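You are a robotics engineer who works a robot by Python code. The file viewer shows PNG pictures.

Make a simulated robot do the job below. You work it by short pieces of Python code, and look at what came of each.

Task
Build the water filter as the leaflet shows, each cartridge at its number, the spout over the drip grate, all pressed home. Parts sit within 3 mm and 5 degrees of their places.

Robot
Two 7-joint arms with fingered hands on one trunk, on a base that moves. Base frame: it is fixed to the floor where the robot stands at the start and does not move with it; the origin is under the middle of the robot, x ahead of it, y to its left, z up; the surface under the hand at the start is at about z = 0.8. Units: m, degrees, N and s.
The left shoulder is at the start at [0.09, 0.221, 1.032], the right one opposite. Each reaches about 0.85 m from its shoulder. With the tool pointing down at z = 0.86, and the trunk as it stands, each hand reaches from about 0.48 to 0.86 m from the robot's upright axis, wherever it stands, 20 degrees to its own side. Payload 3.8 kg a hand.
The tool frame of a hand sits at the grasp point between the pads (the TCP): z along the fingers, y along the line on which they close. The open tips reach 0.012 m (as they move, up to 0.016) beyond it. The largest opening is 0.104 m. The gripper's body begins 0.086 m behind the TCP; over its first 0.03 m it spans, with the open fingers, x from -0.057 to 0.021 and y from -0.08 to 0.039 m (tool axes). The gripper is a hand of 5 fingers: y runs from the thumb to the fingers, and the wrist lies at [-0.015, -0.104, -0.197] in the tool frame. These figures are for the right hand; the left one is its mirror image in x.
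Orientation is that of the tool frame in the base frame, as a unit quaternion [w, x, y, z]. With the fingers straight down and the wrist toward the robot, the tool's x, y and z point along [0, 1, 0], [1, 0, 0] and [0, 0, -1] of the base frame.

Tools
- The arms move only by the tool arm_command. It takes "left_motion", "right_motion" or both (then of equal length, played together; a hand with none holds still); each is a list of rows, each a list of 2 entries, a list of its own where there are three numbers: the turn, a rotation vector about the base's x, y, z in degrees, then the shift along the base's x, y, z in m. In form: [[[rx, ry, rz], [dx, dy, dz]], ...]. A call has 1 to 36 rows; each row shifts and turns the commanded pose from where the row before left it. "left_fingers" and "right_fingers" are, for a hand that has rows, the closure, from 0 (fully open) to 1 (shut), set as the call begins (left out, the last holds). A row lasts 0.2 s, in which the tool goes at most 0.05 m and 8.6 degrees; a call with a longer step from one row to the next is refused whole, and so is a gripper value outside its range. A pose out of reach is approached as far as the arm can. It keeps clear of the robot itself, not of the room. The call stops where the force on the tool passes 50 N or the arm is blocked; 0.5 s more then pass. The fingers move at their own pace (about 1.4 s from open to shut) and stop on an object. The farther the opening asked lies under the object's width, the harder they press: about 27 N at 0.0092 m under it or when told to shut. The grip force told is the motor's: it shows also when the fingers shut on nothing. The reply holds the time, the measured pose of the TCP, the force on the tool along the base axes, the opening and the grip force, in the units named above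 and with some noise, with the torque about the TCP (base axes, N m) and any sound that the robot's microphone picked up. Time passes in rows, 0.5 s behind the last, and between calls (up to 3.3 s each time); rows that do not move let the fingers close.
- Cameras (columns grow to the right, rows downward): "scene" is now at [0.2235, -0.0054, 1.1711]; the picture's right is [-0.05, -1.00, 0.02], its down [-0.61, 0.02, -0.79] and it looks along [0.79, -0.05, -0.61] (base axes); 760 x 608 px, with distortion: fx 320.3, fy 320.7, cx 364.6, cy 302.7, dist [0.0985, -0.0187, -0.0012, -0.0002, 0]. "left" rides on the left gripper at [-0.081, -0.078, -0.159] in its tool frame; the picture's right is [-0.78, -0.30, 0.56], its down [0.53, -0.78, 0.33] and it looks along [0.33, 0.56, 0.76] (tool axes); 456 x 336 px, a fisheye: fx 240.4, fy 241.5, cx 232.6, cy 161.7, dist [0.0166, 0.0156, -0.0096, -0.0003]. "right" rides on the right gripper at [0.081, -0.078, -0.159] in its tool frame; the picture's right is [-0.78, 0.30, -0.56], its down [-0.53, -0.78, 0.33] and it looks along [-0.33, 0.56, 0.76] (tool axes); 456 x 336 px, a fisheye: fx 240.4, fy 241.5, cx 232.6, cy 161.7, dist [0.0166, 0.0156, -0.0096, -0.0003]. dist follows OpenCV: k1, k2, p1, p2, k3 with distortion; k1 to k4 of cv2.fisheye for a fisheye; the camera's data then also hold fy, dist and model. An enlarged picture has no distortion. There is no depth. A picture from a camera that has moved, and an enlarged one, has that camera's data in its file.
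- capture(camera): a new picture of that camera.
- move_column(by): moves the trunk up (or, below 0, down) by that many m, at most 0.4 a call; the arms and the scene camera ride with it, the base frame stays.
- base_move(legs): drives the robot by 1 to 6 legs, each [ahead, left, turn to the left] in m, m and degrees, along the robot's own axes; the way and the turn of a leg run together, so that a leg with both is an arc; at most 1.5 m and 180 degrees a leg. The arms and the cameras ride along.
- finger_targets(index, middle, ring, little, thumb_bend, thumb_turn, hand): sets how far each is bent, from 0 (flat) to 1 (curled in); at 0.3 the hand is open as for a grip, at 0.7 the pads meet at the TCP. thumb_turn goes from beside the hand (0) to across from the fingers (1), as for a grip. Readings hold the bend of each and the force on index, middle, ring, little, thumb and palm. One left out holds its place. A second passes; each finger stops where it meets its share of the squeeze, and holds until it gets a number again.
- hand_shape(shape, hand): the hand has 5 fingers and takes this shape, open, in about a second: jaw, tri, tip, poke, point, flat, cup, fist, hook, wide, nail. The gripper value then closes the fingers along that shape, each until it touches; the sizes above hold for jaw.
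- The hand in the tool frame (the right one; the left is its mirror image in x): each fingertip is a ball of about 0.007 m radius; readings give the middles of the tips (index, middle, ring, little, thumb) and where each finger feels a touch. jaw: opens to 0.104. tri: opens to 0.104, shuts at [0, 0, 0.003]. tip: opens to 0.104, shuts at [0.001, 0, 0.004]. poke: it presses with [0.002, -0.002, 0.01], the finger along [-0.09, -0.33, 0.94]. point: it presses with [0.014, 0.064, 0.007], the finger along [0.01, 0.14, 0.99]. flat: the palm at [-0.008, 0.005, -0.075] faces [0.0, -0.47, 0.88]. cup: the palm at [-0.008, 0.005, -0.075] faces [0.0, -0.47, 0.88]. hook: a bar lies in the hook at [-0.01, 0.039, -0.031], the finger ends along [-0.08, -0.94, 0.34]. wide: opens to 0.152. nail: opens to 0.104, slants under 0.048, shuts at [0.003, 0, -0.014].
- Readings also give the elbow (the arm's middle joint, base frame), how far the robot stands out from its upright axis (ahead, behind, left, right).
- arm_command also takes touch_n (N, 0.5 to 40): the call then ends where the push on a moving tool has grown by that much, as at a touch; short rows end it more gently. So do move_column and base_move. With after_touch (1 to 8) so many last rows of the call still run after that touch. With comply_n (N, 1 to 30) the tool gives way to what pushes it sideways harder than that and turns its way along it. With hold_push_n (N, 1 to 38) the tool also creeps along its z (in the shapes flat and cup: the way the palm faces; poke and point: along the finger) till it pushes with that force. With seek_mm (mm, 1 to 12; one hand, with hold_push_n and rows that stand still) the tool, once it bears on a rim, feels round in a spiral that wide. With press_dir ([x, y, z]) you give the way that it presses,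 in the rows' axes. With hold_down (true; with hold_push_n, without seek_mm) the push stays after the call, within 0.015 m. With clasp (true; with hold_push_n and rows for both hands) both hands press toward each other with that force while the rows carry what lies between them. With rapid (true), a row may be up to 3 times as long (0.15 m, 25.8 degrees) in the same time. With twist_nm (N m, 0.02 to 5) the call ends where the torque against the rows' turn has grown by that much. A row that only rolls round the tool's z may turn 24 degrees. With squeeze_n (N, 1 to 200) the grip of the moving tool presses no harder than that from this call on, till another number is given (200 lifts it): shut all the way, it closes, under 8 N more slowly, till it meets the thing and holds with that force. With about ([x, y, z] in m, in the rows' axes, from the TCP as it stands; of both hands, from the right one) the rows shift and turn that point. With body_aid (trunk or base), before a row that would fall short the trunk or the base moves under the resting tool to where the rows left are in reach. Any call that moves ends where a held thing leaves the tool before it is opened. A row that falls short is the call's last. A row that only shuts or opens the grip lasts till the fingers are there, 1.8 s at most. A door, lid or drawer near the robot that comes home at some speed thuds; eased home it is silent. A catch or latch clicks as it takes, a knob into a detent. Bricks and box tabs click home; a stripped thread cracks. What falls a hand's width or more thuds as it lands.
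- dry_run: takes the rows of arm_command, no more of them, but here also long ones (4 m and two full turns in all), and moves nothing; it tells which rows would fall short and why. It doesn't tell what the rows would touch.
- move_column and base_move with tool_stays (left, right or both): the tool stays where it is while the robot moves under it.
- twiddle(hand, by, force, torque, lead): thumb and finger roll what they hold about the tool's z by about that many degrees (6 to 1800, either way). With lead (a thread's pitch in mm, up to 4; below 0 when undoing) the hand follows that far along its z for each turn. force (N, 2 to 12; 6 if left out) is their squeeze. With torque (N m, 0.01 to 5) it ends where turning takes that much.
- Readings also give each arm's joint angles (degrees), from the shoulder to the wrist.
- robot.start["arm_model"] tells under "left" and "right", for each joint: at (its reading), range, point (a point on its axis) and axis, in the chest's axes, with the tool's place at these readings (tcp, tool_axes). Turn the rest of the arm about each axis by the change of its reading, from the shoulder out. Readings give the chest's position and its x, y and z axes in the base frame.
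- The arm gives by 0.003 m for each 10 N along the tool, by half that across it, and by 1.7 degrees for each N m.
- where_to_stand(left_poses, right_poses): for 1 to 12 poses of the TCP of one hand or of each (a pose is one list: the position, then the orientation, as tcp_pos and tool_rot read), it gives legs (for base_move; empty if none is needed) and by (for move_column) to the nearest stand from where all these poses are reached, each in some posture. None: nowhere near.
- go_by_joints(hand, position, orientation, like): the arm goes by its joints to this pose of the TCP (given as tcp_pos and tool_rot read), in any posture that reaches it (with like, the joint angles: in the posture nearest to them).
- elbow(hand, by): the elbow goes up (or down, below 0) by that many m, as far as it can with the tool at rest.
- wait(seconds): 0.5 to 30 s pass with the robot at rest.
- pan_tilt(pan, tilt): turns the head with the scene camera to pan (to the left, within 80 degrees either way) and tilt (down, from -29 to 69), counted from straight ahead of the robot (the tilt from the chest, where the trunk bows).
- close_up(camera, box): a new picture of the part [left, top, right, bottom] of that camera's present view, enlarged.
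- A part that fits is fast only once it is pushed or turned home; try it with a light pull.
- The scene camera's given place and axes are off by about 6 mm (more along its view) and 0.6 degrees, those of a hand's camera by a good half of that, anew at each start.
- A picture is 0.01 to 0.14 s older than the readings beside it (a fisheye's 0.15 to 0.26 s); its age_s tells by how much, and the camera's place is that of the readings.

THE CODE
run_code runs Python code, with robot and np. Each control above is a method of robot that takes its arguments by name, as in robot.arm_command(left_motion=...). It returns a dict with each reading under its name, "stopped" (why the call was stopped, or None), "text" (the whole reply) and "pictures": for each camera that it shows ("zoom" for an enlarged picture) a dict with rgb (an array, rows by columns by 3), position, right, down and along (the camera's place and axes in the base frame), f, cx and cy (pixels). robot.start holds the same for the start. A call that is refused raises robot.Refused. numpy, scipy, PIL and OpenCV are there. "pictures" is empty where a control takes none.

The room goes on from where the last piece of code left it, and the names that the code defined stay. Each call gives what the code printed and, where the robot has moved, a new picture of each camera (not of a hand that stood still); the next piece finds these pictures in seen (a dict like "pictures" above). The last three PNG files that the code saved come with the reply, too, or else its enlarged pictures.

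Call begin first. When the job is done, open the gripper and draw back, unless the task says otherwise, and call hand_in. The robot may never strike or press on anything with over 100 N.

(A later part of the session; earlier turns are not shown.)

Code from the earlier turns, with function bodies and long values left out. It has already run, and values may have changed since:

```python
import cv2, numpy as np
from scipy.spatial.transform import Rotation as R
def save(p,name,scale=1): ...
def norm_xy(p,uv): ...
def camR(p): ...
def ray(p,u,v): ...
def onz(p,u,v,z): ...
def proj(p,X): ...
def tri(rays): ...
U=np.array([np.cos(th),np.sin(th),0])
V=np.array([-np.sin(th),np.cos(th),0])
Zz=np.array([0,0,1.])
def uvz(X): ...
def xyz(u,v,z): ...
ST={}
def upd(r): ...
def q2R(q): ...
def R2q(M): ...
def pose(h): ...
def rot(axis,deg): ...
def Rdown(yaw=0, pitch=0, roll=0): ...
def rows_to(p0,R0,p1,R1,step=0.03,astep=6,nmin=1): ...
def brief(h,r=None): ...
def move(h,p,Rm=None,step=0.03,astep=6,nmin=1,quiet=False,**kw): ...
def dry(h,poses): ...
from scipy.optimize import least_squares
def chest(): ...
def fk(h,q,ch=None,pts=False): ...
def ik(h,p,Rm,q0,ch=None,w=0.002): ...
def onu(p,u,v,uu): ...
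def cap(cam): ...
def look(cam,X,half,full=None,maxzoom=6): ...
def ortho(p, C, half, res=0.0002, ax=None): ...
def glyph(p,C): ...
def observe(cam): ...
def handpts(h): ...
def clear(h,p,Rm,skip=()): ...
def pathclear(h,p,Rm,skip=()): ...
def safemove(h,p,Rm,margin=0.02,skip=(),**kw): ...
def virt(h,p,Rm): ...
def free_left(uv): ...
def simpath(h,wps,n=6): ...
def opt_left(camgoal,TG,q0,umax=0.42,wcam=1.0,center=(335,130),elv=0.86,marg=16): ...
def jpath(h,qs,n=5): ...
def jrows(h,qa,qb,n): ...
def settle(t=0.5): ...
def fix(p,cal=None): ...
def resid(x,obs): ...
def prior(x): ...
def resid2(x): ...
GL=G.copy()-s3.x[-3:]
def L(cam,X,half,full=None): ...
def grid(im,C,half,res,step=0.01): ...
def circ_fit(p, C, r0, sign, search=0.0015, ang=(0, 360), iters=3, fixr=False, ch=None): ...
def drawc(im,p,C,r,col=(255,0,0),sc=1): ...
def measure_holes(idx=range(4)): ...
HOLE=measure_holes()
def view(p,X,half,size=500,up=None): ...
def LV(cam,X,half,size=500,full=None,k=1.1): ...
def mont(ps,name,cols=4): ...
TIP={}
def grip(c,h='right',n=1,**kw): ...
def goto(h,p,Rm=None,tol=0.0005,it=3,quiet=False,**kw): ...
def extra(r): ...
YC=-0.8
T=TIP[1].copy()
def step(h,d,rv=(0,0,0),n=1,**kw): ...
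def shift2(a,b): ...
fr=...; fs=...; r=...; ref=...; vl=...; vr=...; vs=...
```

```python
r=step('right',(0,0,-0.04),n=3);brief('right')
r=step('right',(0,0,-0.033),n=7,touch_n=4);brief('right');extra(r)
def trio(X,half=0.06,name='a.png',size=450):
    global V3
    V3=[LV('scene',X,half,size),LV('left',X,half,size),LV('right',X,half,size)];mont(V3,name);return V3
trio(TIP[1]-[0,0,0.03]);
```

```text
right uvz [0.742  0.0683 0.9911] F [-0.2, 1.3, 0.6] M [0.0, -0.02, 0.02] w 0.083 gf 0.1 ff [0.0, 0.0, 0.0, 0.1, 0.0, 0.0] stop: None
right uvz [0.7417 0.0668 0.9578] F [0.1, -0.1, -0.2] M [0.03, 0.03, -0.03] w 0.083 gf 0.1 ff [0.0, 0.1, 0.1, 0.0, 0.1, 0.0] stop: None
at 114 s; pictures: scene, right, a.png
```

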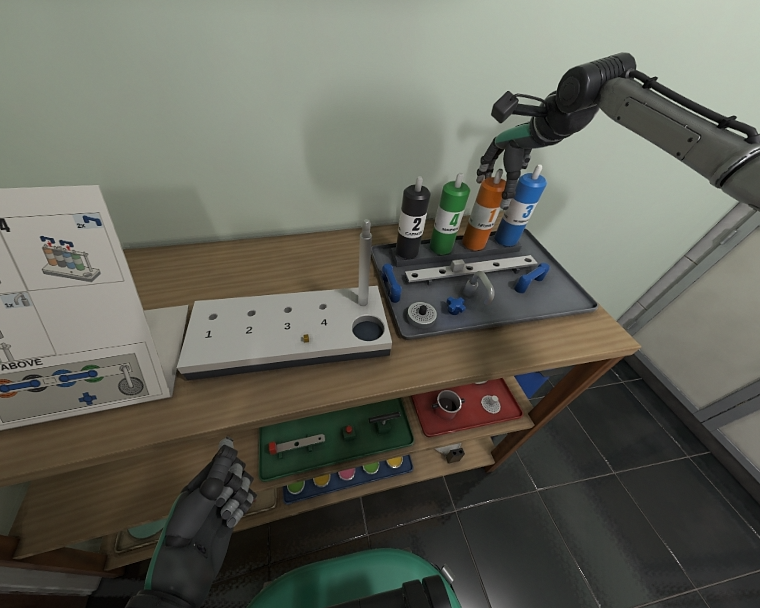

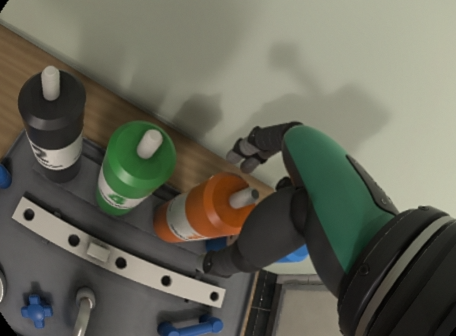

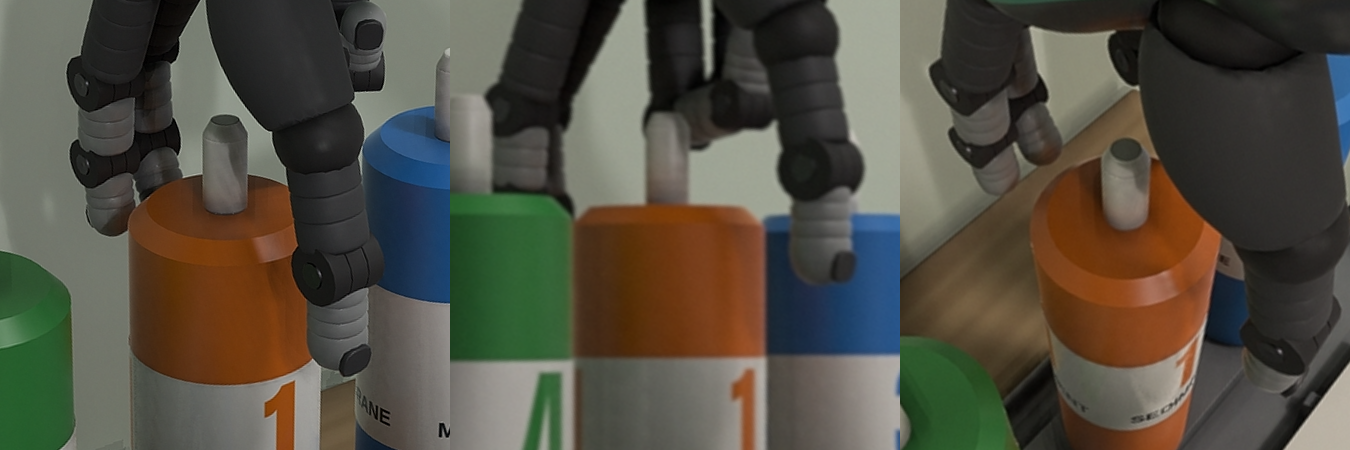

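```python
r=step('right',(0,0,-0.006),n=2,touch_n=4);brief('right')
r=grip(1.0,squeeze_n=6);brief('right');extra(r)
r=grip(1.0,squeeze_n=22,n=3);brief('right');extra(r);print(r['right_fingertips'])
trio(TIP[1]-[0,0,0.08],0.10);
```

```text
right uvz [0.7414 0.0663 0.9524] F [0.5, 0.0, 1.0] M [0.02, -0.04, -0.02] w 0.083 gf 0.0 ff [0.0, 0.0, 0.1, 0.0, 0.1, 0.0] stop: None
right uvz [0.7415 0.0663 0.9522] F [1.1, 0.5, 0.0] M [-0.02, -0.02, 0.0] w 0.0449 gf 6.2 ff [3.2, 3.5, 0.0, 0.0, 6.1, 0.0] stop: None
  > left_mean force: [-0.01, 0.03, 0.02]
  > right_mean force: [0.33, -0.23, 0.03]
  > right_touch: [[0.0065, 0.0232, 0.0032], [-0.0068, 0.0236, 0.0036], -, -, [-0.0011, -0.0268, 0.0026]]
right uvz [0.7414 0.0663 0.9522] F [0.6, -0.1, -0.5] M [0.0, 0.01, 0.02] w 0.0398 gf 21.7 ff [10.9, 11.8, 0.0, 0.0, 22.3, 0.0] stop: None
  > left_mean force: [0.14, 0.04, 0.19]
  > right_mean force: [0.74, -0.15, 0.3]
  > right_touch: [[0.0079, 0.0229, 0.004], [-0.0084, 0.0235, 0.0035], -, -, [-0.0004, -0.0269, 0.0028]]
[[0.0097, 0.0274, 0.0035], [-0.0085, 0.0273, 0.004], [-0.025, -0.0055, -0.0644], [-0.0366, -0.0062, -0.07], [0.0002, -0.0323, 0.0028]]
at 118 s; pictures: scene, right, a.png
```

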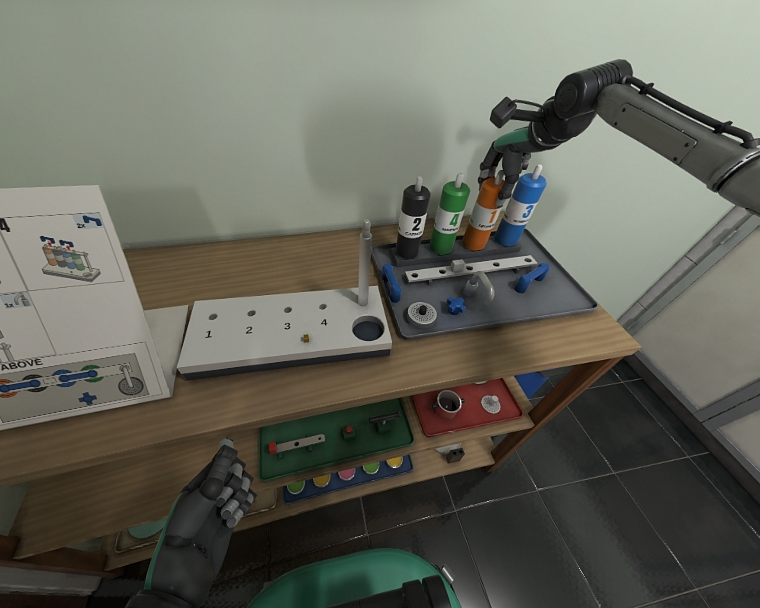

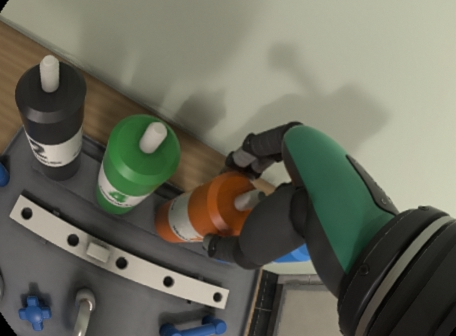

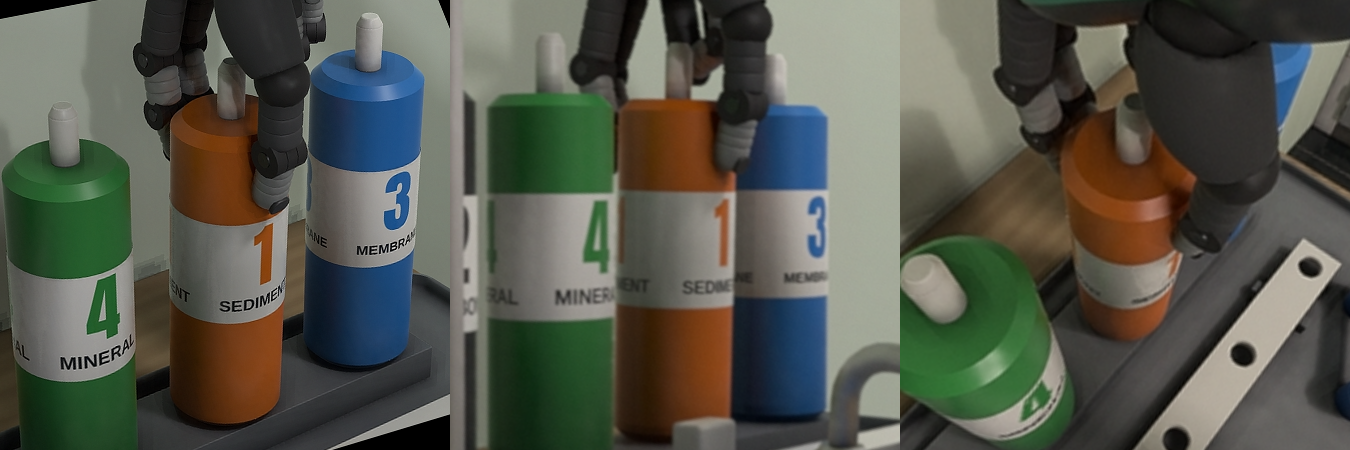

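```python
r=step('right',(0,0,0.03),n=6,touch_n=8);brief('right');extra(r)
if not r['stopped']:
    r=step('right',(0,0,0.078),n=4);r=settle();brief('right');extra(r)
p_,R_=pose('right')
trio(p_-[0,0,0.06],0.11);
```

```text
right uvz [0.742  0.0678 0.9807] F [0.4, -0.5, -3.0] M [0.01, 0.0, -0.01] w 0.0395 gf 22.7 ff [11.6, 10.9, 0.1, 0.1, 22.0, 0.1] stop: None
  > right_touch: [[0.0072, 0.0232, 0.0036], [-0.0083, 0.0237, 0.005], -, -, [0.0005, -0.027, 0.0031]]
right uvz [0.7409 0.0683 1.0607] F [0.3, -0.9, -1.2] M [-0.01, 0.05, 0.03] w 0.0395 gf 22.0 ff [11.5, 11.1, 0.1, 0.0, 22.1, 0.0] stop: None
  > left_mean force: [-0.1, 0.05, 0.02]
  > right_mean force: [-0.29, 0.15, -2.44]
  > right_touch: [[0.0069, 0.0232, 0.0037], [-0.0079, 0.023, 0.004], -, -, [-0.0006, -0.0272, 0.0034]]
at 122 s; pictures: scene, right, a.png
```

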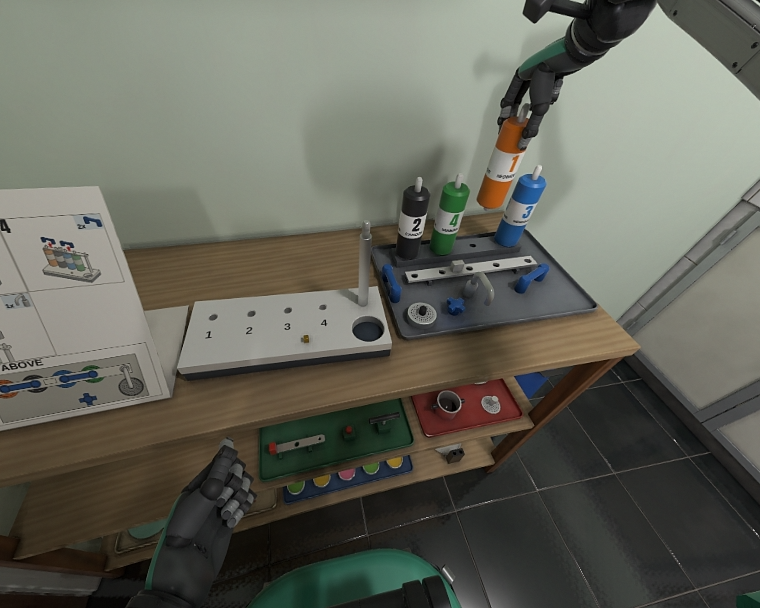

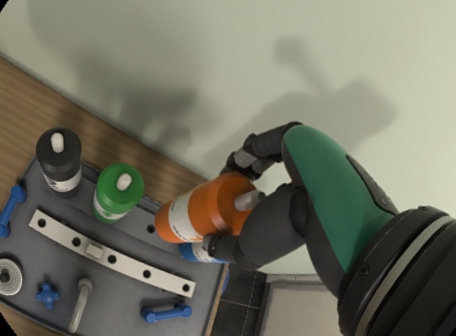

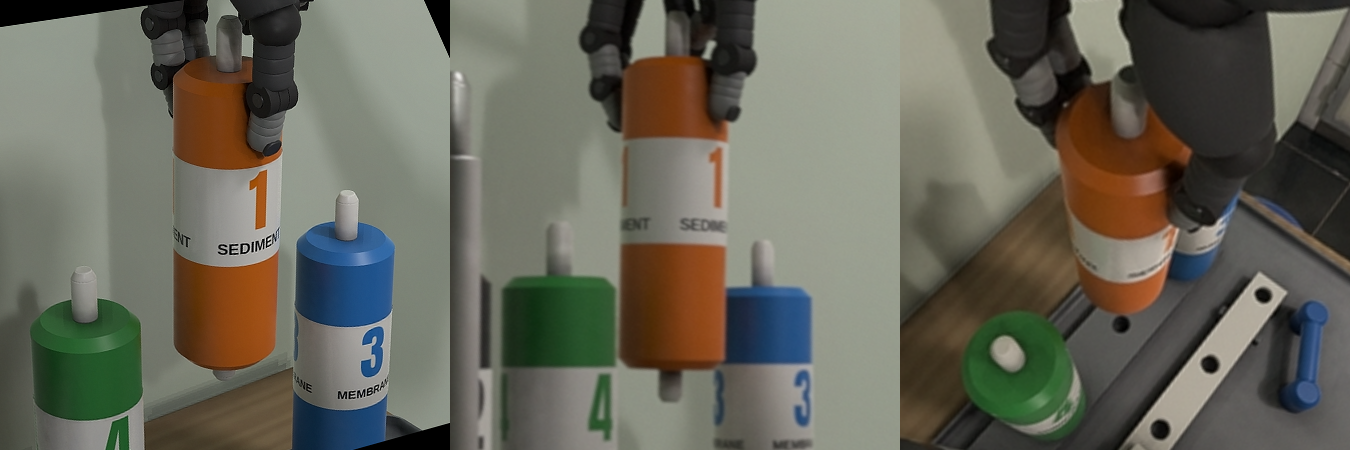

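```python
RC=Rdown(YC)
h=uvz(HOLE[0])
wps=[xyz(0.66,0.068,1.065),xyz(0.66,0.45,1.065),xyz(h[0],h[1],1.05),xyz(h[0],h[1],1.0)]
dry('right',[(w,RC) for w in wps+[xyz(h[0],h[1],0.97)]])
def path(h,wps,Rm=None,step=0.025,**kw):
    p0,R0=pose(h);rows=[]
    for w in wps:
        if isinstance(w,tuple): w,R1=w
        else: R1=R0 if Rm is None else Rm
        rows+=rows_to(p0,R0,w,R1,step,5);p0,R0=np.array(w),R1
    while rows:
        r=upd(robot.arm_command(**{h+'_motion':rows[:36]},**kw));rows=rows[36:]
        if r['stopped']:break
    brief(h);extra(r);print(ST[h+'_joint angles']);return r
r=path('right',wps[:2],RC)
```

```text
every row is in reach
right fingertips at the last pose, as now bent (base frame): [[0.79, 0.371, 0.965], [0.784, 0.355, 0.965], [0.749, 0.351, 1.035], [0.743, 0.341, 1.039], [0.732, 0.385, 0.966]]
right uvz [0.6597 0.4483 1.0645] F [-0.2, -0.5, -2.3] M [0.04, 0.0, 0.0] w 0.0392 gf 22.1 ff [11.1, 11.2, 0.1, 0.0, 21.8, 0.1] stop: None
  > right_touch: [[0.007, 0.0231, 0.0042], [-0.0077, 0.0235, 0.0037], -, -, [-0.0011, -0.0267, 0.0029]]
[96.7, 17.6, -74.3, 80.7, 54.7, -87.3, 60.1]
at 126 s; pictures: scene, right
```

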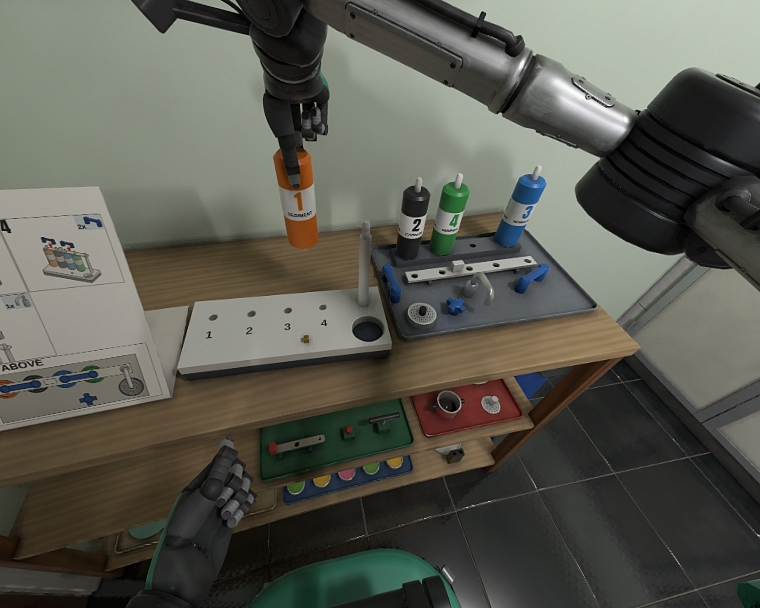

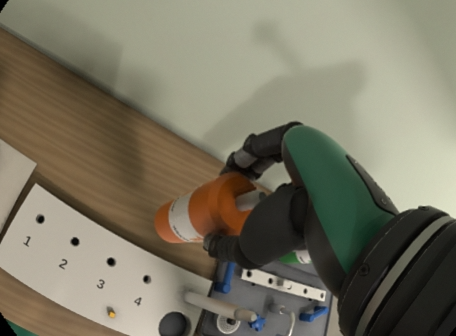

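```python
r=path('right',[wps[2],xyz(h[0],h[1],1.004)],RC);settle()
def cart_curves(B,ax,cam):
    # B: centre of the body's bottom face, ax: axis; returns list of (points,tangents,name)
    ax=ax/np.linalg.norm(ax);w=cam-B;w=w-(w@ax)*ax;D=np.linalg.norm(w);w/=D;s_=np.cross(ax,w);out=[]
    def lines(r,z0,z1,n,name):
        ph=np.arccos(r/D)
        for sg in(1,-1):
            e=w*np.cos(ph)+sg*s_*np.sin(ph);z=np.linspace(z0,z1,n)
            out.append((B+r*e+z[:,None]*ax,np.tile(ax,(n,1)),name))
    def arc(r,z,a0,a1,n,name):
        A=np.radians(np.linspace(a0,a1,n));out.append((B+z*ax+r*(np.cos(A)[:,None]*w+np.sin(A)[:,None]*s_),-np.sin(A)[:,None]*w+np.cos(A)[:,None]*s_,name))
    lines(CD['r'],0.01,CD['l0']-0.004,10,'body');lines(CD['r'],CD['l1']+0.004,0.142,8,'body')
    arc(CD['r'],CD['c'],-70,70,16,'rim');arc(CD['r']+0.0003,CD['l0'],-70,70,16,'l0');arc(CD['r']+0.0003,CD['l1'],-70,70,16,'l1')
    lines(0.006,0.153,0.170,5,'top');lines(0.006,-0.012,-0.003,5,'nip')
    return out
CD=dict(r=0.026,c=0.003,l0=0.060,l1=0.112)
def over(q,curves,col=(255,0,0)):
    im=q['rgb'].copy()
    for P,_,n in curves:
        for x,y in proj(q,P):cv2.circle(im,(int(round(x)),int(round(y))),1,col,-1)
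    return im
def ring(C,r,n=24):
    A=np.linspace(0,2*np.pi,n,endpoint=False);return (C+r*(np.cos(A)[:,None]*U+np.sin(A)[:,None]*V),None,'ring')
p_,R_=pose('right');B=p_+R_@np.array([0,-0.0015,0.131]);ax=-R_[:,2]
X=B+[0,0,0.07]
qs=[LV(c,X,(0.065,0.115),450) for c in ['scene','left']]
mont([over(q,cart_curves(B,ax,q['position'])+[ring(H_,0.008,12) for H_ in HOLE]) for q in qs],'a.png')
```

```text
right uvz [0.5843 0.615  1.0042] F [-0.2, 0.4, -2.7] M [0.02, 0.01, 0.0] w 0.039 gf 22.4 ff [10.9, 11.5, 0.1, 0.1, 22.0, 0.1] stop: None
  > right_touch: [[0.0068, 0.0233, 0.0039], [-0.0091, 0.0243, 0.0041], -, -, [-0.001, -0.0271, 0.003]]
[99.7, -6.2, -86.9, 71.6, 55.3, -86.4, 79.6]
at 129 s; pictures: scene, right, a.png
```

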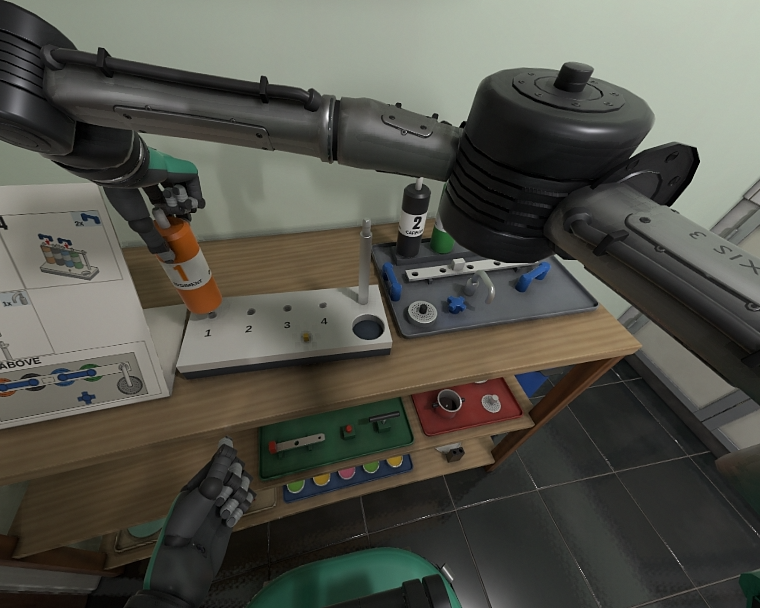

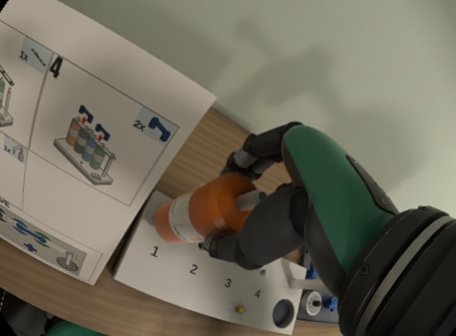

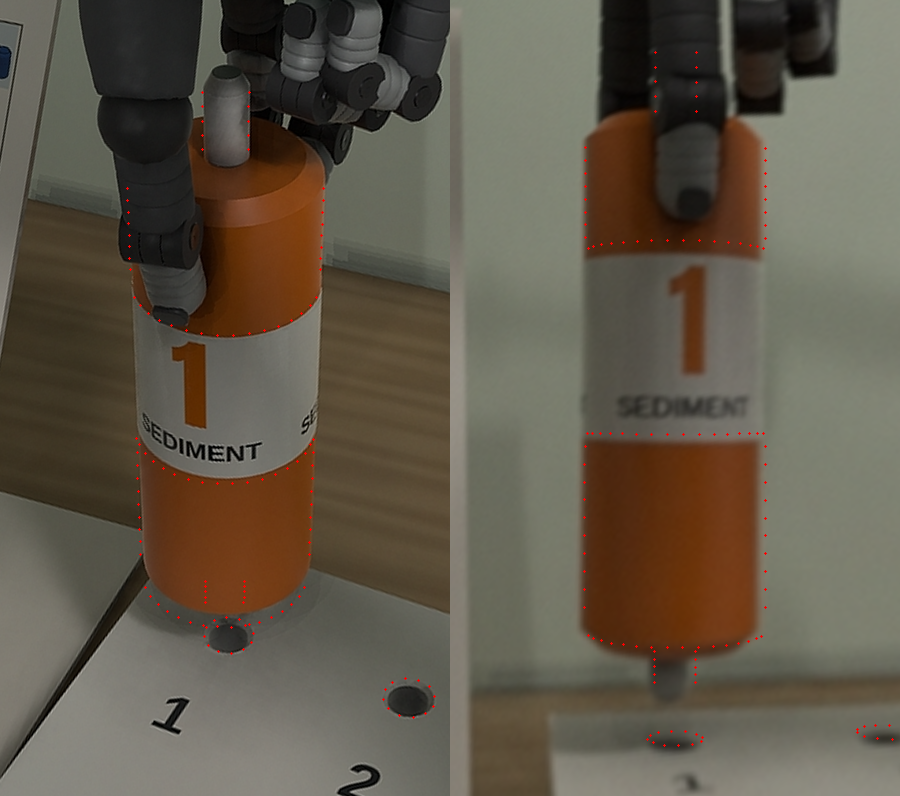

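```python
def blob(p,C,half):
    X=np.array(C)
    q=view(p,X,half,200);g=q['rgb'].astype(float).mean(2);bg=np.percentile(g,70)
    if g.min()<1: return None
    w=np.clip((bg-g)/bg-0.15,0,None)
    if w.sum()<20 or np.r_[w[0],w[-1],w[:,0],w[:,-1]].max()>0.12: return None
    gy,gx=np.indices(w.shape);return ray(q,(gx*w).sum()/w.sum(),(gy*w).sum()/w.sum())[1]
REG={}
def register(cam,full=None,idx=range(4),verbose=True):
    full=full or cap(cam);a_=[];b_=[]
    for i in idx:
        p=L(cam,GL[i],0.03,full)
        if p is None: continue
        if cam=='left' and p['position'][2]<1.02: d=blob(p,GL[i],(0.011,0.006))
        else:
            uv=glyph(p,GL[i]);d=None if uv is None else ray(p,*uv)[1]
        if d is None: continue
        t=GL[i]-p['position'];a_.append(t/np.linalg.norm(t));b_.append(d)
    if not a_: print(cam,'no registration');REG[cam]=np.eye(3);return
    a_=np.array(a_);b_=np.array(b_);w=np.cross(b_,a_).mean(0);Rr=R.from_rotvec(w).as_matrix();REG[cam]=Rr
    D=np.linalg.norm(GL[1]-p['position'])
    if verbose:print(cam,'reg n',len(a_),'mm',(np.linalg.norm(w)*D*1000).round(2),'res',(np.linalg.norm(b_@Rr.T-a_,axis=1)*D*1000).round(2))
def regd(p):
    Rr=REG.get(p['cam'],np.eye(3));return dict(p,right=Rr@p['right'],down=Rr@p['down'],along=Rr@p['along'])
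def LR(cam,X,half,size=500,k=1.1):
    p=L(cam,X,np.max(half)*k);return view(regd(p),X,half,size) if p else None
def edges(q,P,T,search):
    uv=proj(q,P);t=proj(q,P+1e-4*T)-uv;t/=np.linalg.norm(t,axis=1,keepdims=True);n=np.c_[-t[:,1],t[:,0]]
    mpp=np.linalg.norm(P-q['position'],axis=1)/q['f']
    if 'blur' not in q: q['blur']=cv2.GaussianBlur(q['rgb'].astype(np.float32),(0,0),1.0)
    S=np.linspace(-1,1,81)[None,:]*(search/mpp)[:,None];I=0
    for o in(-2,-1,0,1,2):
        xy=(uv[:,None,:]+S[...,None]*n[:,None,:]+o*t[:,None,:]).astype(np.float32);I=I+cv2.remap(q['blur'],xy[...,0],xy[...,1],cv2.INTER_CUBIC)/5
    dI=np.linalg.norm(np.gradient(I,axis=1),axis=2)/(S[:,1]-S[:,0])[:,None];dI=cv2.GaussianBlur(dI.astype(np.float32),(5,1),1)
    k=dI.argmax(1);ar=np.arange(len(P));H,W=q['rgb'].shape[:2]
    ok=(k>1)&(k<79)&(dI[ar,k]>1.5)&(uv[:,0]>3)&(uv[:,0]<W-4)&(uv[:,1]>3)&(uv[:,1]<H-4)
    return uv+S[ar,k][:,None]*n,n,ok,mpp
def fitmodel(model,x0,qs,sig,searches=(0.004,0.0025,0.0015,0.001),skip=None,verbose=True):
    x=np.array(x0,float);x0=x.copy();sig=np.array(sig,float)
    def allc(x,q):
        cs=[c for c in model(x,q) if not(skip and skip(q,c[2]))]
        return np.vstack([c[0] for c in cs]),np.vstack([c[1] for c in cs]),np.array(sum([[c[2]]*len(c[0]) for c in cs],[]))
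    for se in searches:
        M=[edges(q,*allc(x,q)[:2],se) for q in qs]
        def f(x,split=False):
            o=[(((proj(q,allc(x,q)[0])-m[0])*m[1]).sum(1)*m[3]*1000)[m[2]] for q,m in zip(qs,M)]
            return o if split else np.concatenate(o+[(x-x0)/sig*0.2])
        so=least_squares(f,x,loss='cauchy',f_scale=max(0.25,se*200),x_scale=sig);x=so.x
    if verbose:
        for q,m,o in zip(qs,M,f(x,True)):
            nm=allc(x,q)[2][m[2]];print('  ',q['cam'],{str(n):(int((nm==n).sum()),round(float(np.median(np.abs(o[nm==n]))),2)) for n in dict.fromkeys(nm)})
    return x
def cartm(x,q):
    if len(x)>5: CD.update(r=x[5],c=x[6],l0=x[7],l1=x[8])
    return cart_curves(xyz(*x[:3]),Zz+x[3]*U+x[4]*V,q['position'])
register('scene');register('left')
qs=[LR(c,X,(0.065,0.115),450) for c in ['scene','left']]
sk=lambda q,n:(q['cam']=='scene' and n=='nip') or (q['cam']=='left' and n=='top')
x=fitmodel(cartm,np.r_[uvz(B)+[0.004,0.001,-0.001],-0.02,0,0.026,0.003,0.060,0.112],qs,[.005,.005,.005,.03,.03,.0005,.002,.002,.002],skip=sk)
print(x,'hole',uvz(HOLE[0]),np.degrees(x[3:5]))
mont([over(q,cartm(x,q)+[ring(H_,0.008,12) for H_ in HOLE]) for q in qs],'a.png')
```

```text
scene reg n 4 mm 0.08 res [0.02 0.03 0.03 0.06]
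left reg n 1 mm 1.29 res [0.]
   scene {'body': (31, 0.26), 'rim': (16, 0.07), 'l0': (16, 0.05), 'l1': (16, 0.16), 'top': (10, 0.16)}
   left {'body': (35, 0.22), 'rim': (13, 0.22), 'l0': (16, 0.1), 'l1': (16, 0.2), 'nip': (9, 0.53)}
[ 0.5873  0.6163  0.8729 -0.0213 -0.0073  0.0258  0.0046  0.06    0.1106] hole [0.5853 0.6147 0.8445] [-1.2229 -0.4202]
at 129 s; pictures: a.png
```

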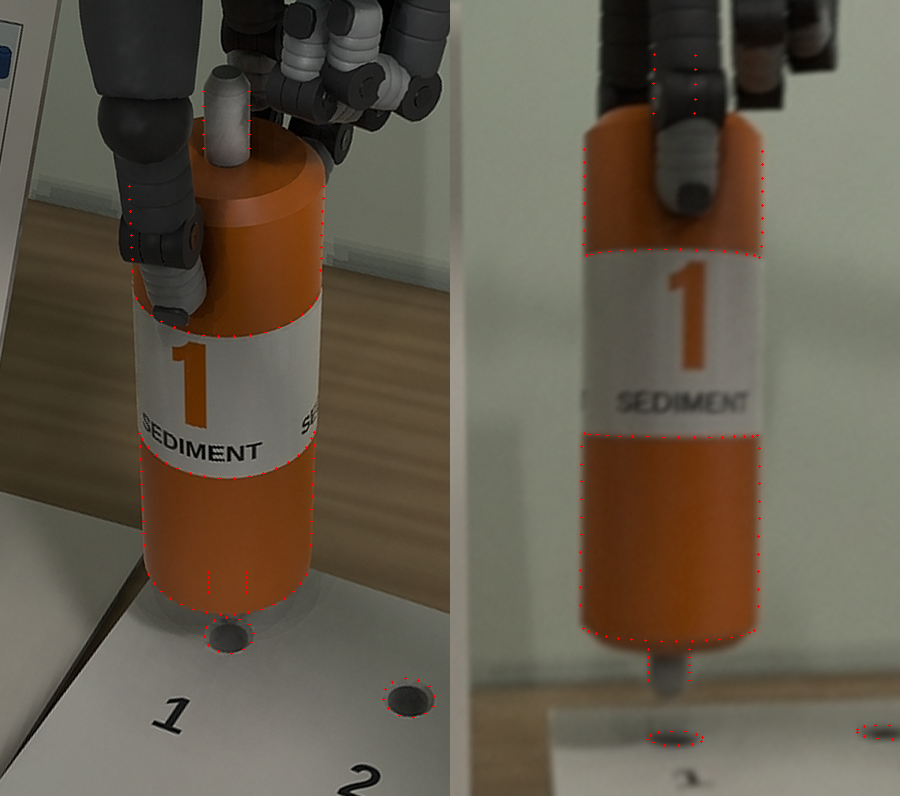

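```python
CD.update(r=0.0259,c=0.0047,l0=0.060,l1=0.1106)
def meas_cart(x0,name='a.png',reg=True):
    global qs
    if reg: register('scene');register('left')
    X=xyz(*x0[:3])+[0,0,0.07]
    qs=[LR(c,X,(0.065,0.115),450) for c in ['scene','left']]
    x=fitmodel(cartm,x0[:5],qs,[.005,.005,.005,.03,.03],skip=sk)
    mont([over(q,cartm(x,q)+[ring(H_,0.008,12) for H_ in HOLE]) for q in qs],name)
    return x
def report(x,i):
    tip=x[:3]-0.016*np.r_[x[3:5],1];d=tip-uvz(HOLE[i]);print('tip-hole mm',(d*1000).round(1),'tilt',np.degrees(x[3:5]).round(2));return d
def correct(x,i,gap):
    d=report(x,i);tip=xyz(*(d+uvz(HOLE[i])))
    rv=np.degrees(-x[3]*V+x[4]*U)
    sh=xyz(-d[0],-d[1],gap-d[2])
    r=step('right',sh,rv,n=3,about=list(map(float,tip-pose('right')[0])));brief('right')
    return np.r_[uvz(HOLE[i])+[0,0,gap+0.016],0,0]
x=meas_cart(correct(x[:5],0,0.003));report(x,0);
```

```text
tip-hole mm [ 2.4  1.7 12.4] tilt [-1.22 -0.42]
right uvz [0.5862 0.6135 0.9939] F [-0.5, 0.2, -2.0] M [-0.03, 0.01, -0.02] w 0.039 gf 22.0 ff [10.9, 11.6, 0.0, 0.0, 22.1, 0.0] stop: None
scene reg n 4 mm 0.05 res [0.02 0.03 0.03 0.04]
left no registration
   scene {'body': (32, 0.27), 'rim': (16, 0.05), 'l0': (16, 0.15), 'l1': (16, 0.04), 'top': (10, 0.11)}
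   left {'body': (36, 0.46), 'rim': (13, 0.28), 'l0': (16, 0.21), 'l1': (16, 0.14), 'nip': (8, 0.64)}
tip-hole mm [1.5 0.2 1.3] tilt [-0.02 -0.33]
at 130 s; pictures: scene, right, a.png
```

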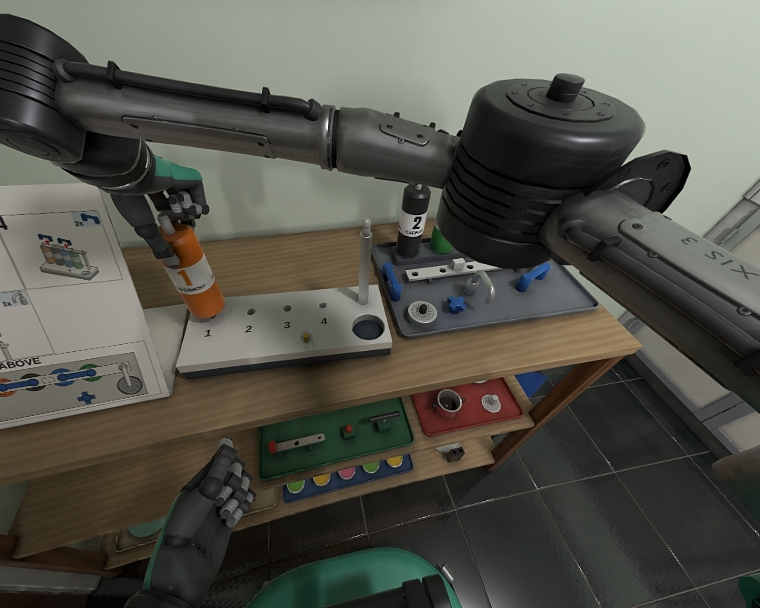

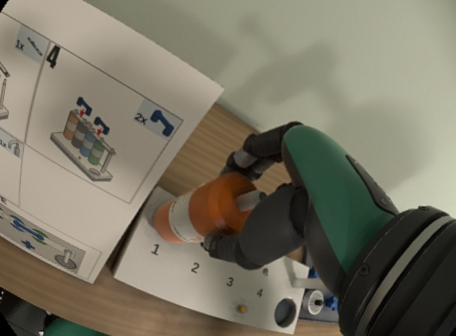

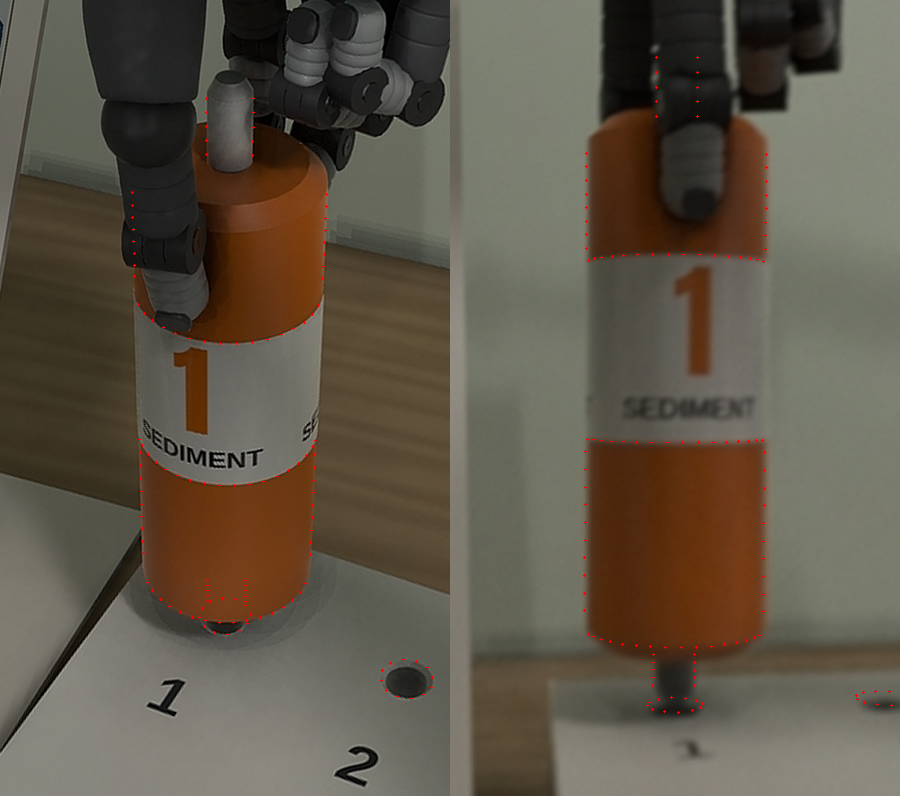

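```python
r=step('right',(0,0,-0.010),n=5,touch_n=7);brief('right');extra(r)
if not r['stopped']:
    r=step('right',(0,0,-0.012),n=8,touch_n=7);brief('right');extra(r)
r=settle();extra(r)
register('scene')
mont([LR('left',HOLE[0]+[0,0,0.01],(0.04,0.025),600),LR('left',(HOLE[2]+HOLE[1])/2,(0.06,0.035),600)],'a.png')
```

```text
right uvz [0.5866 0.6147 0.9848] F [0.6, 0.2, 1.8] M [-0.02, 0.04, -0.02] w 0.0389 gf 21.6 ff [10.9, 11.6, 0.1, 0.0, 22.3, 0.0] stop: None
  > right_touch: [[0.0064, 0.0233, 0.0043], [-0.0092, 0.0246, 0.0043], -, -, [-0.0021, -0.0279, 0.0037]]
right uvz [0.587  0.6149 0.979 ] F [0.0, 0.2, -0.5] M [0.02, 0.06, 0.01] w 0.039 gf 21.9 ff [10.9, 11.6, 0.0, 0.0, 22.2, 0.0] stop: stopped in row 8 (right hand): the force on the tool changed by as much as was asked; the commanded pose now lies on the row's line, as far along as the tool got
  > right_touch: [[0.0067, 0.0239, 0.0037], [-0.0088, 0.0238, 0.0043], -, -, [-0.002, -0.0266, 0.0026]]
  > stopped in row 8 (right hand): the force on the tool changed by as much as was asked; the commanded pose now lies on the row's line, as far along as the tool got
  > left_mean force: [0.05, -0.34, -0.46]
  > right_mean force: [-0.11, -0.38, -0.8]
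  > right_touch: [[0.0065, 0.0225, 0.0045], [-0.0087, 0.0242, 0.0036], -, -, [-0.002, -0.0267, 0.0027]]
scene reg n 3 mm 0.02 res [0.06 0.03 0.05]
at 135 s; pictures: scene, right, a.png
```

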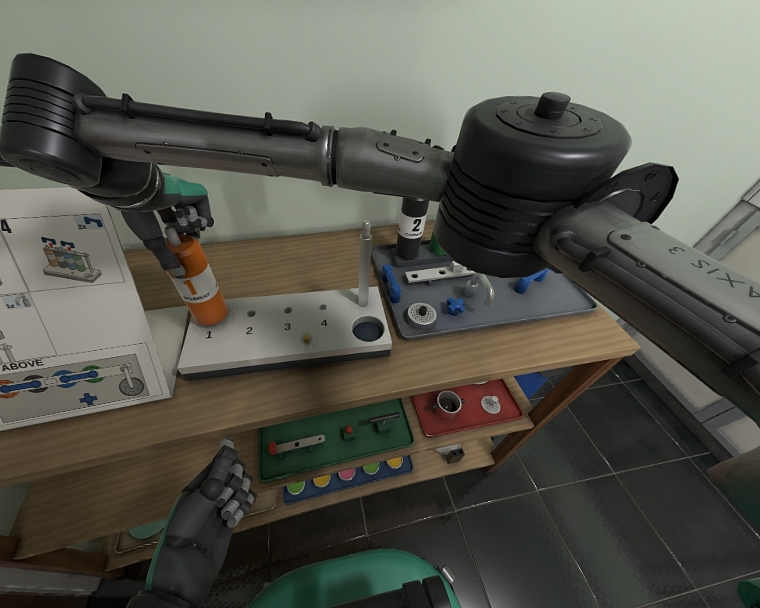

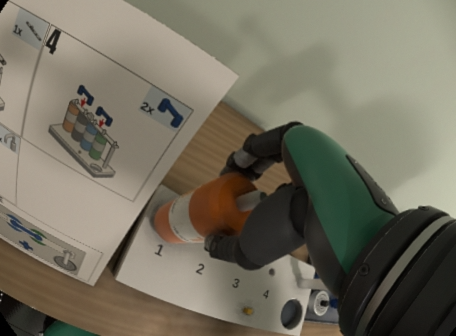

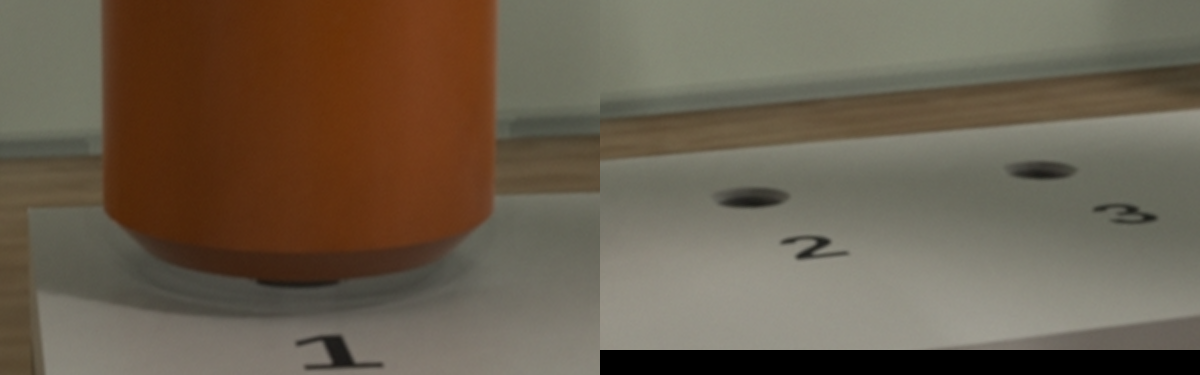

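```python
r=step('right',(0,0,-0.014),n=12,touch_n=20);brief('right');extra(r)
r=settle();extra(r)
mont([LR('left',HOLE[0]+[0,0,0.01],(0.04,0.025),600),LR('scene',HOLE[0]+[0,0,0.0],(0.04,0.025),600)],'a.png')
```

```text
right uvz [0.5857 0.616  0.9743] F [-1.3, 1.5, 15.5] M [-0.01, 0.11, 0.0] w 0.0398 gf 22.0 ff [11.1, 11.5, 0.0, 0.0, 23.4, 0.1] stop: None
  > right_touch: [[0.0066, 0.0238, 0.0043], [-0.0094, 0.0235, 0.0047], -, -, [-0.0015, -0.0269, 0.0032]]
  > heard: snap
  > left_mean force: [-0.09, 0.19, 0.4]
  > right_mean force: [-0.11, 1.28, 15.0]
  > right_touch: [[0.007, 0.0227, 0.0041], [-0.0092, 0.0226, 0.0038], -, -, [-0.0011, -0.0261, 0.0024]]
at 138 s; pictures: scene, right, a.png
```

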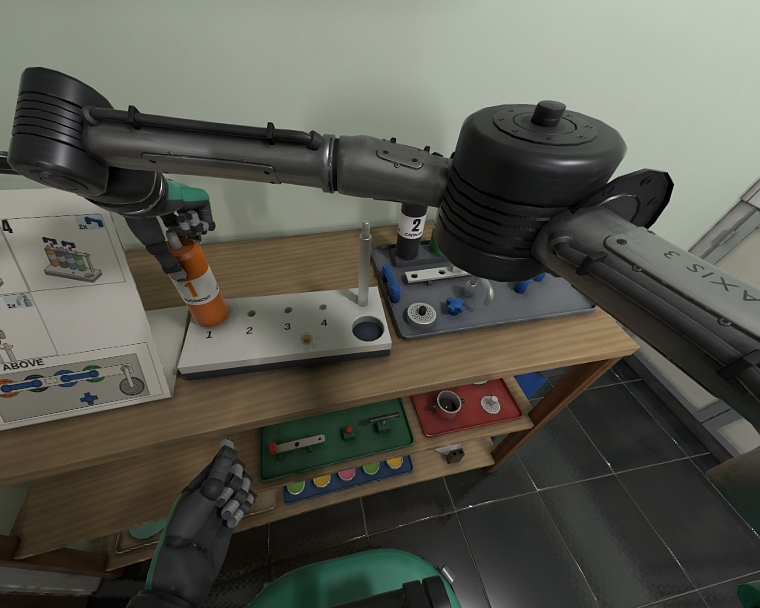

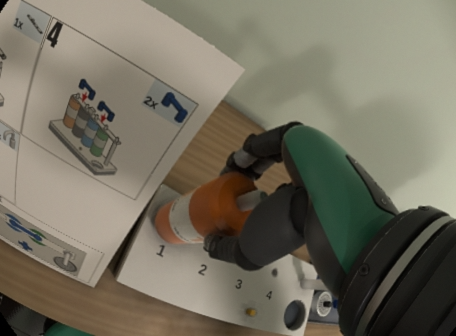

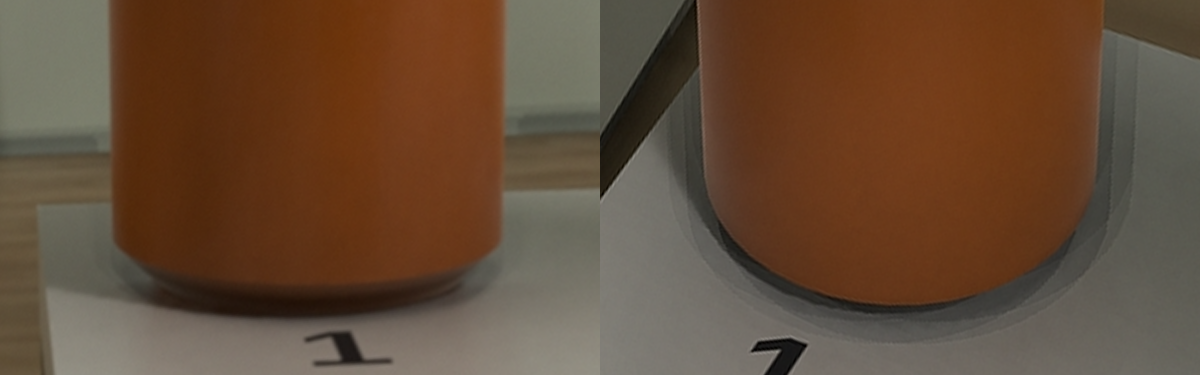

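```python
def meanF(h='right'):
    r=settle(0.5);return np.array(r[h+'_mean force'])
def unload(target=0.0,h='right',k=1.8,n=6):
    for i in range(n):
        F=meanF(h);print('   F',F,'z',ST[h+'_tcp_pos'][2])
        if abs(F[2]-target)<1.2: break
        step(h,(0,0,np.clip((F[2]-target)/k/1000*0.7,-0.003,0.004)))
    return F
unload(-4.5)
mont([LR('left',HOLE[0]+[0,0,0.01],(0.04,0.025),600)],'b.png')
unload(0)
r=grip(0.22);brief('right');extra(r)
r=step('right',(0,0,0.09),n=5);brief('right')
x=meas_cart(np.r_[uvz(HOLE[0]),0,0]);print(x-np.r_[uvz(HOLE[0]),0,0])
```

```text
F [-0.51  1.2  15.17] z 0.9743
   F [-0.37  0.45 10.35] z 0.9746
   F [-0.34  1.7   3.33] z 0.9742
   F [-1.56  1.09 -3.21] z 0.9747
   F [-0.57  0.68 -4.64] z 0.9745
   F [-0.49  0.35 -4.77] z 0.9745
   F [ 0.34 -0.65 -0.13] z 0.9743
right uvz [0.5867 0.6144 0.9743] F [0.0, 0.2, -0.1] M [0.0, -0.04, 0.02] w 0.0827 gf 0.0 ff [0.1, 0.1, 0.0, 0.0, 0.1, 0.0] stop: None
  > left_mean force: [0.25, -0.05, -0.06]
  > right_mean force: [0.05, -0.02, 0.72]
right uvz [0.5869 0.6142 1.0632] F [0.8, 0.7, -0.1] M [0.03, 0.0, 0.02] w 0.0816 gf 0.1 ff [0.0, 0.0, 0.1, 0.1, 0.0, 0.0] stop: None
scene reg n 3 mm 0.12 res [0.12 0.05 0.16]
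left reg n 2 mm 0.11 res [0.05 0.05]
   scene {'body': (36, 0.2), 'rim': (16, 0.06), 'l0': (16, 0.05), 'l1': (16, 0.05), 'top': (10, 0.05)}
   left {'body': (34, 0.4), 'rim': (14, 0.47), 'l0': (16, 0.17), 'l1': (16, 0.1), 'nip': (3, 0.62)}
[ 0.001   0.0004 -0.0007 -0.0035 -0.006 ]
at 147 s; pictures: scene, right, b.png, a.png
```

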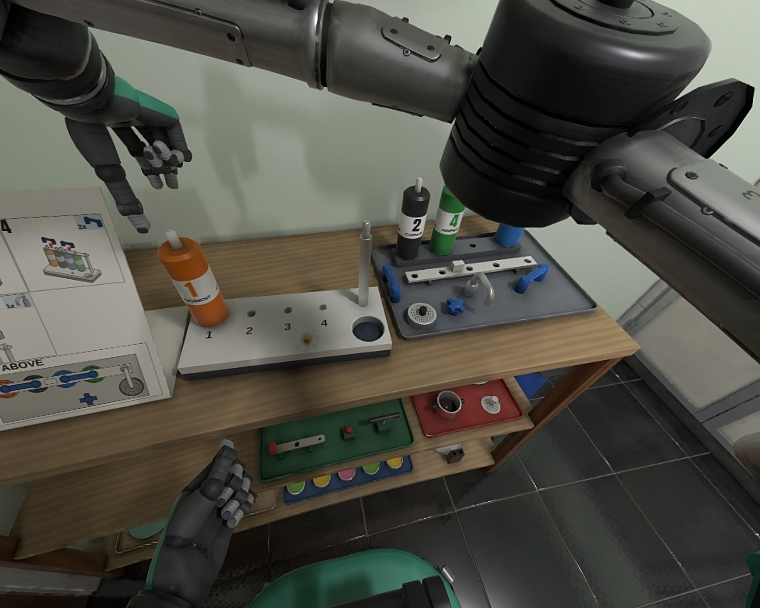

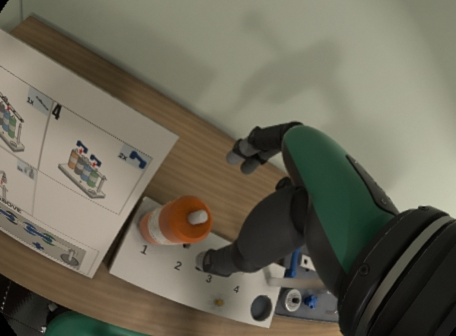

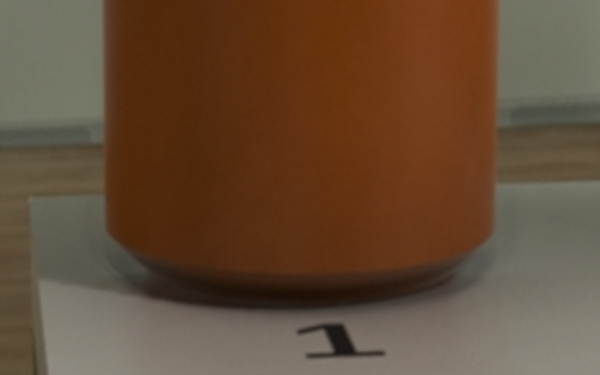

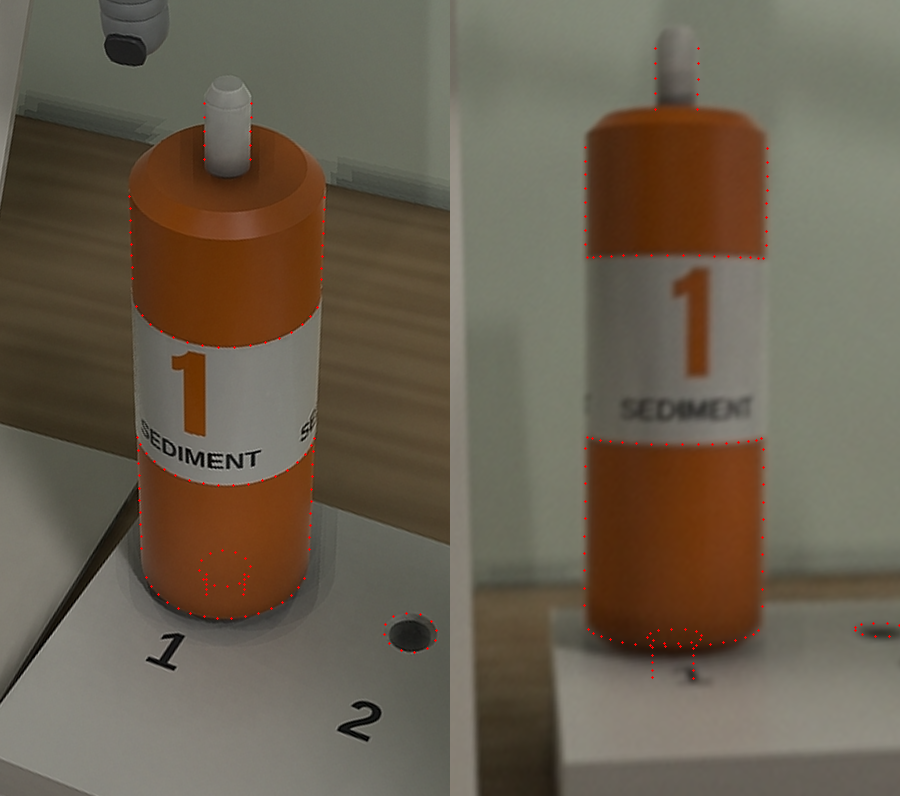

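```python
BIAS=np.array([0.001,0.0004,-0.0007,-0.002,-0.004])
def to_cart(n):
    t=uvz(TIP[n])
    r=path('right',[xyz(0.66,0.45,1.07),xyz(t[0],t[1],1.05),xyz(t[0]+0.001,t[1],1.0)] if ST['right_tcp_pos']@V>0.45 else [xyz(t[0],t[1],1.06),xyz(t[0]+0.001,t[1],1.0)],RC)
    if r['stopped']: return r
    r=move('right',xyz(t[0]+0.001,t[1],0.952),RC,step=0.006,touch_n=4)
    trio(TIP[n]-[0,0,0.03]);return r
r=to_cart(2)
```

```text
right uvz [0.739  0.2273 1.0014] F [0.3, 0.2, -0.1] M [-0.02, 0.0, 0.03] w 0.0816 gf 0.0 ff [0.0, 0.1, 0.0, 0.1, 0.1, 0.1] stop: None
[95.5, 39.4, -83.0, 71.6, 65.9, -65.1, 36.7]
right uvz [0.7393 0.2282 0.9502] F [0.4, 0.3, 0.2] M [0.01, 0.03, 0.0] w 0.0816 gf 0.0 ff [0.0, 0.0, 0.1, 0.0, 0.0, 0.0] stop: None
   err [ 0.9703  0.9007 -1.8   ] [-0.1298  0.1889  0.2236] J [92.2, 39.7, -85.9, 72.1, 63.8, -60.0, 39.3]
at 154 s; pictures: scene, right, a.png
```

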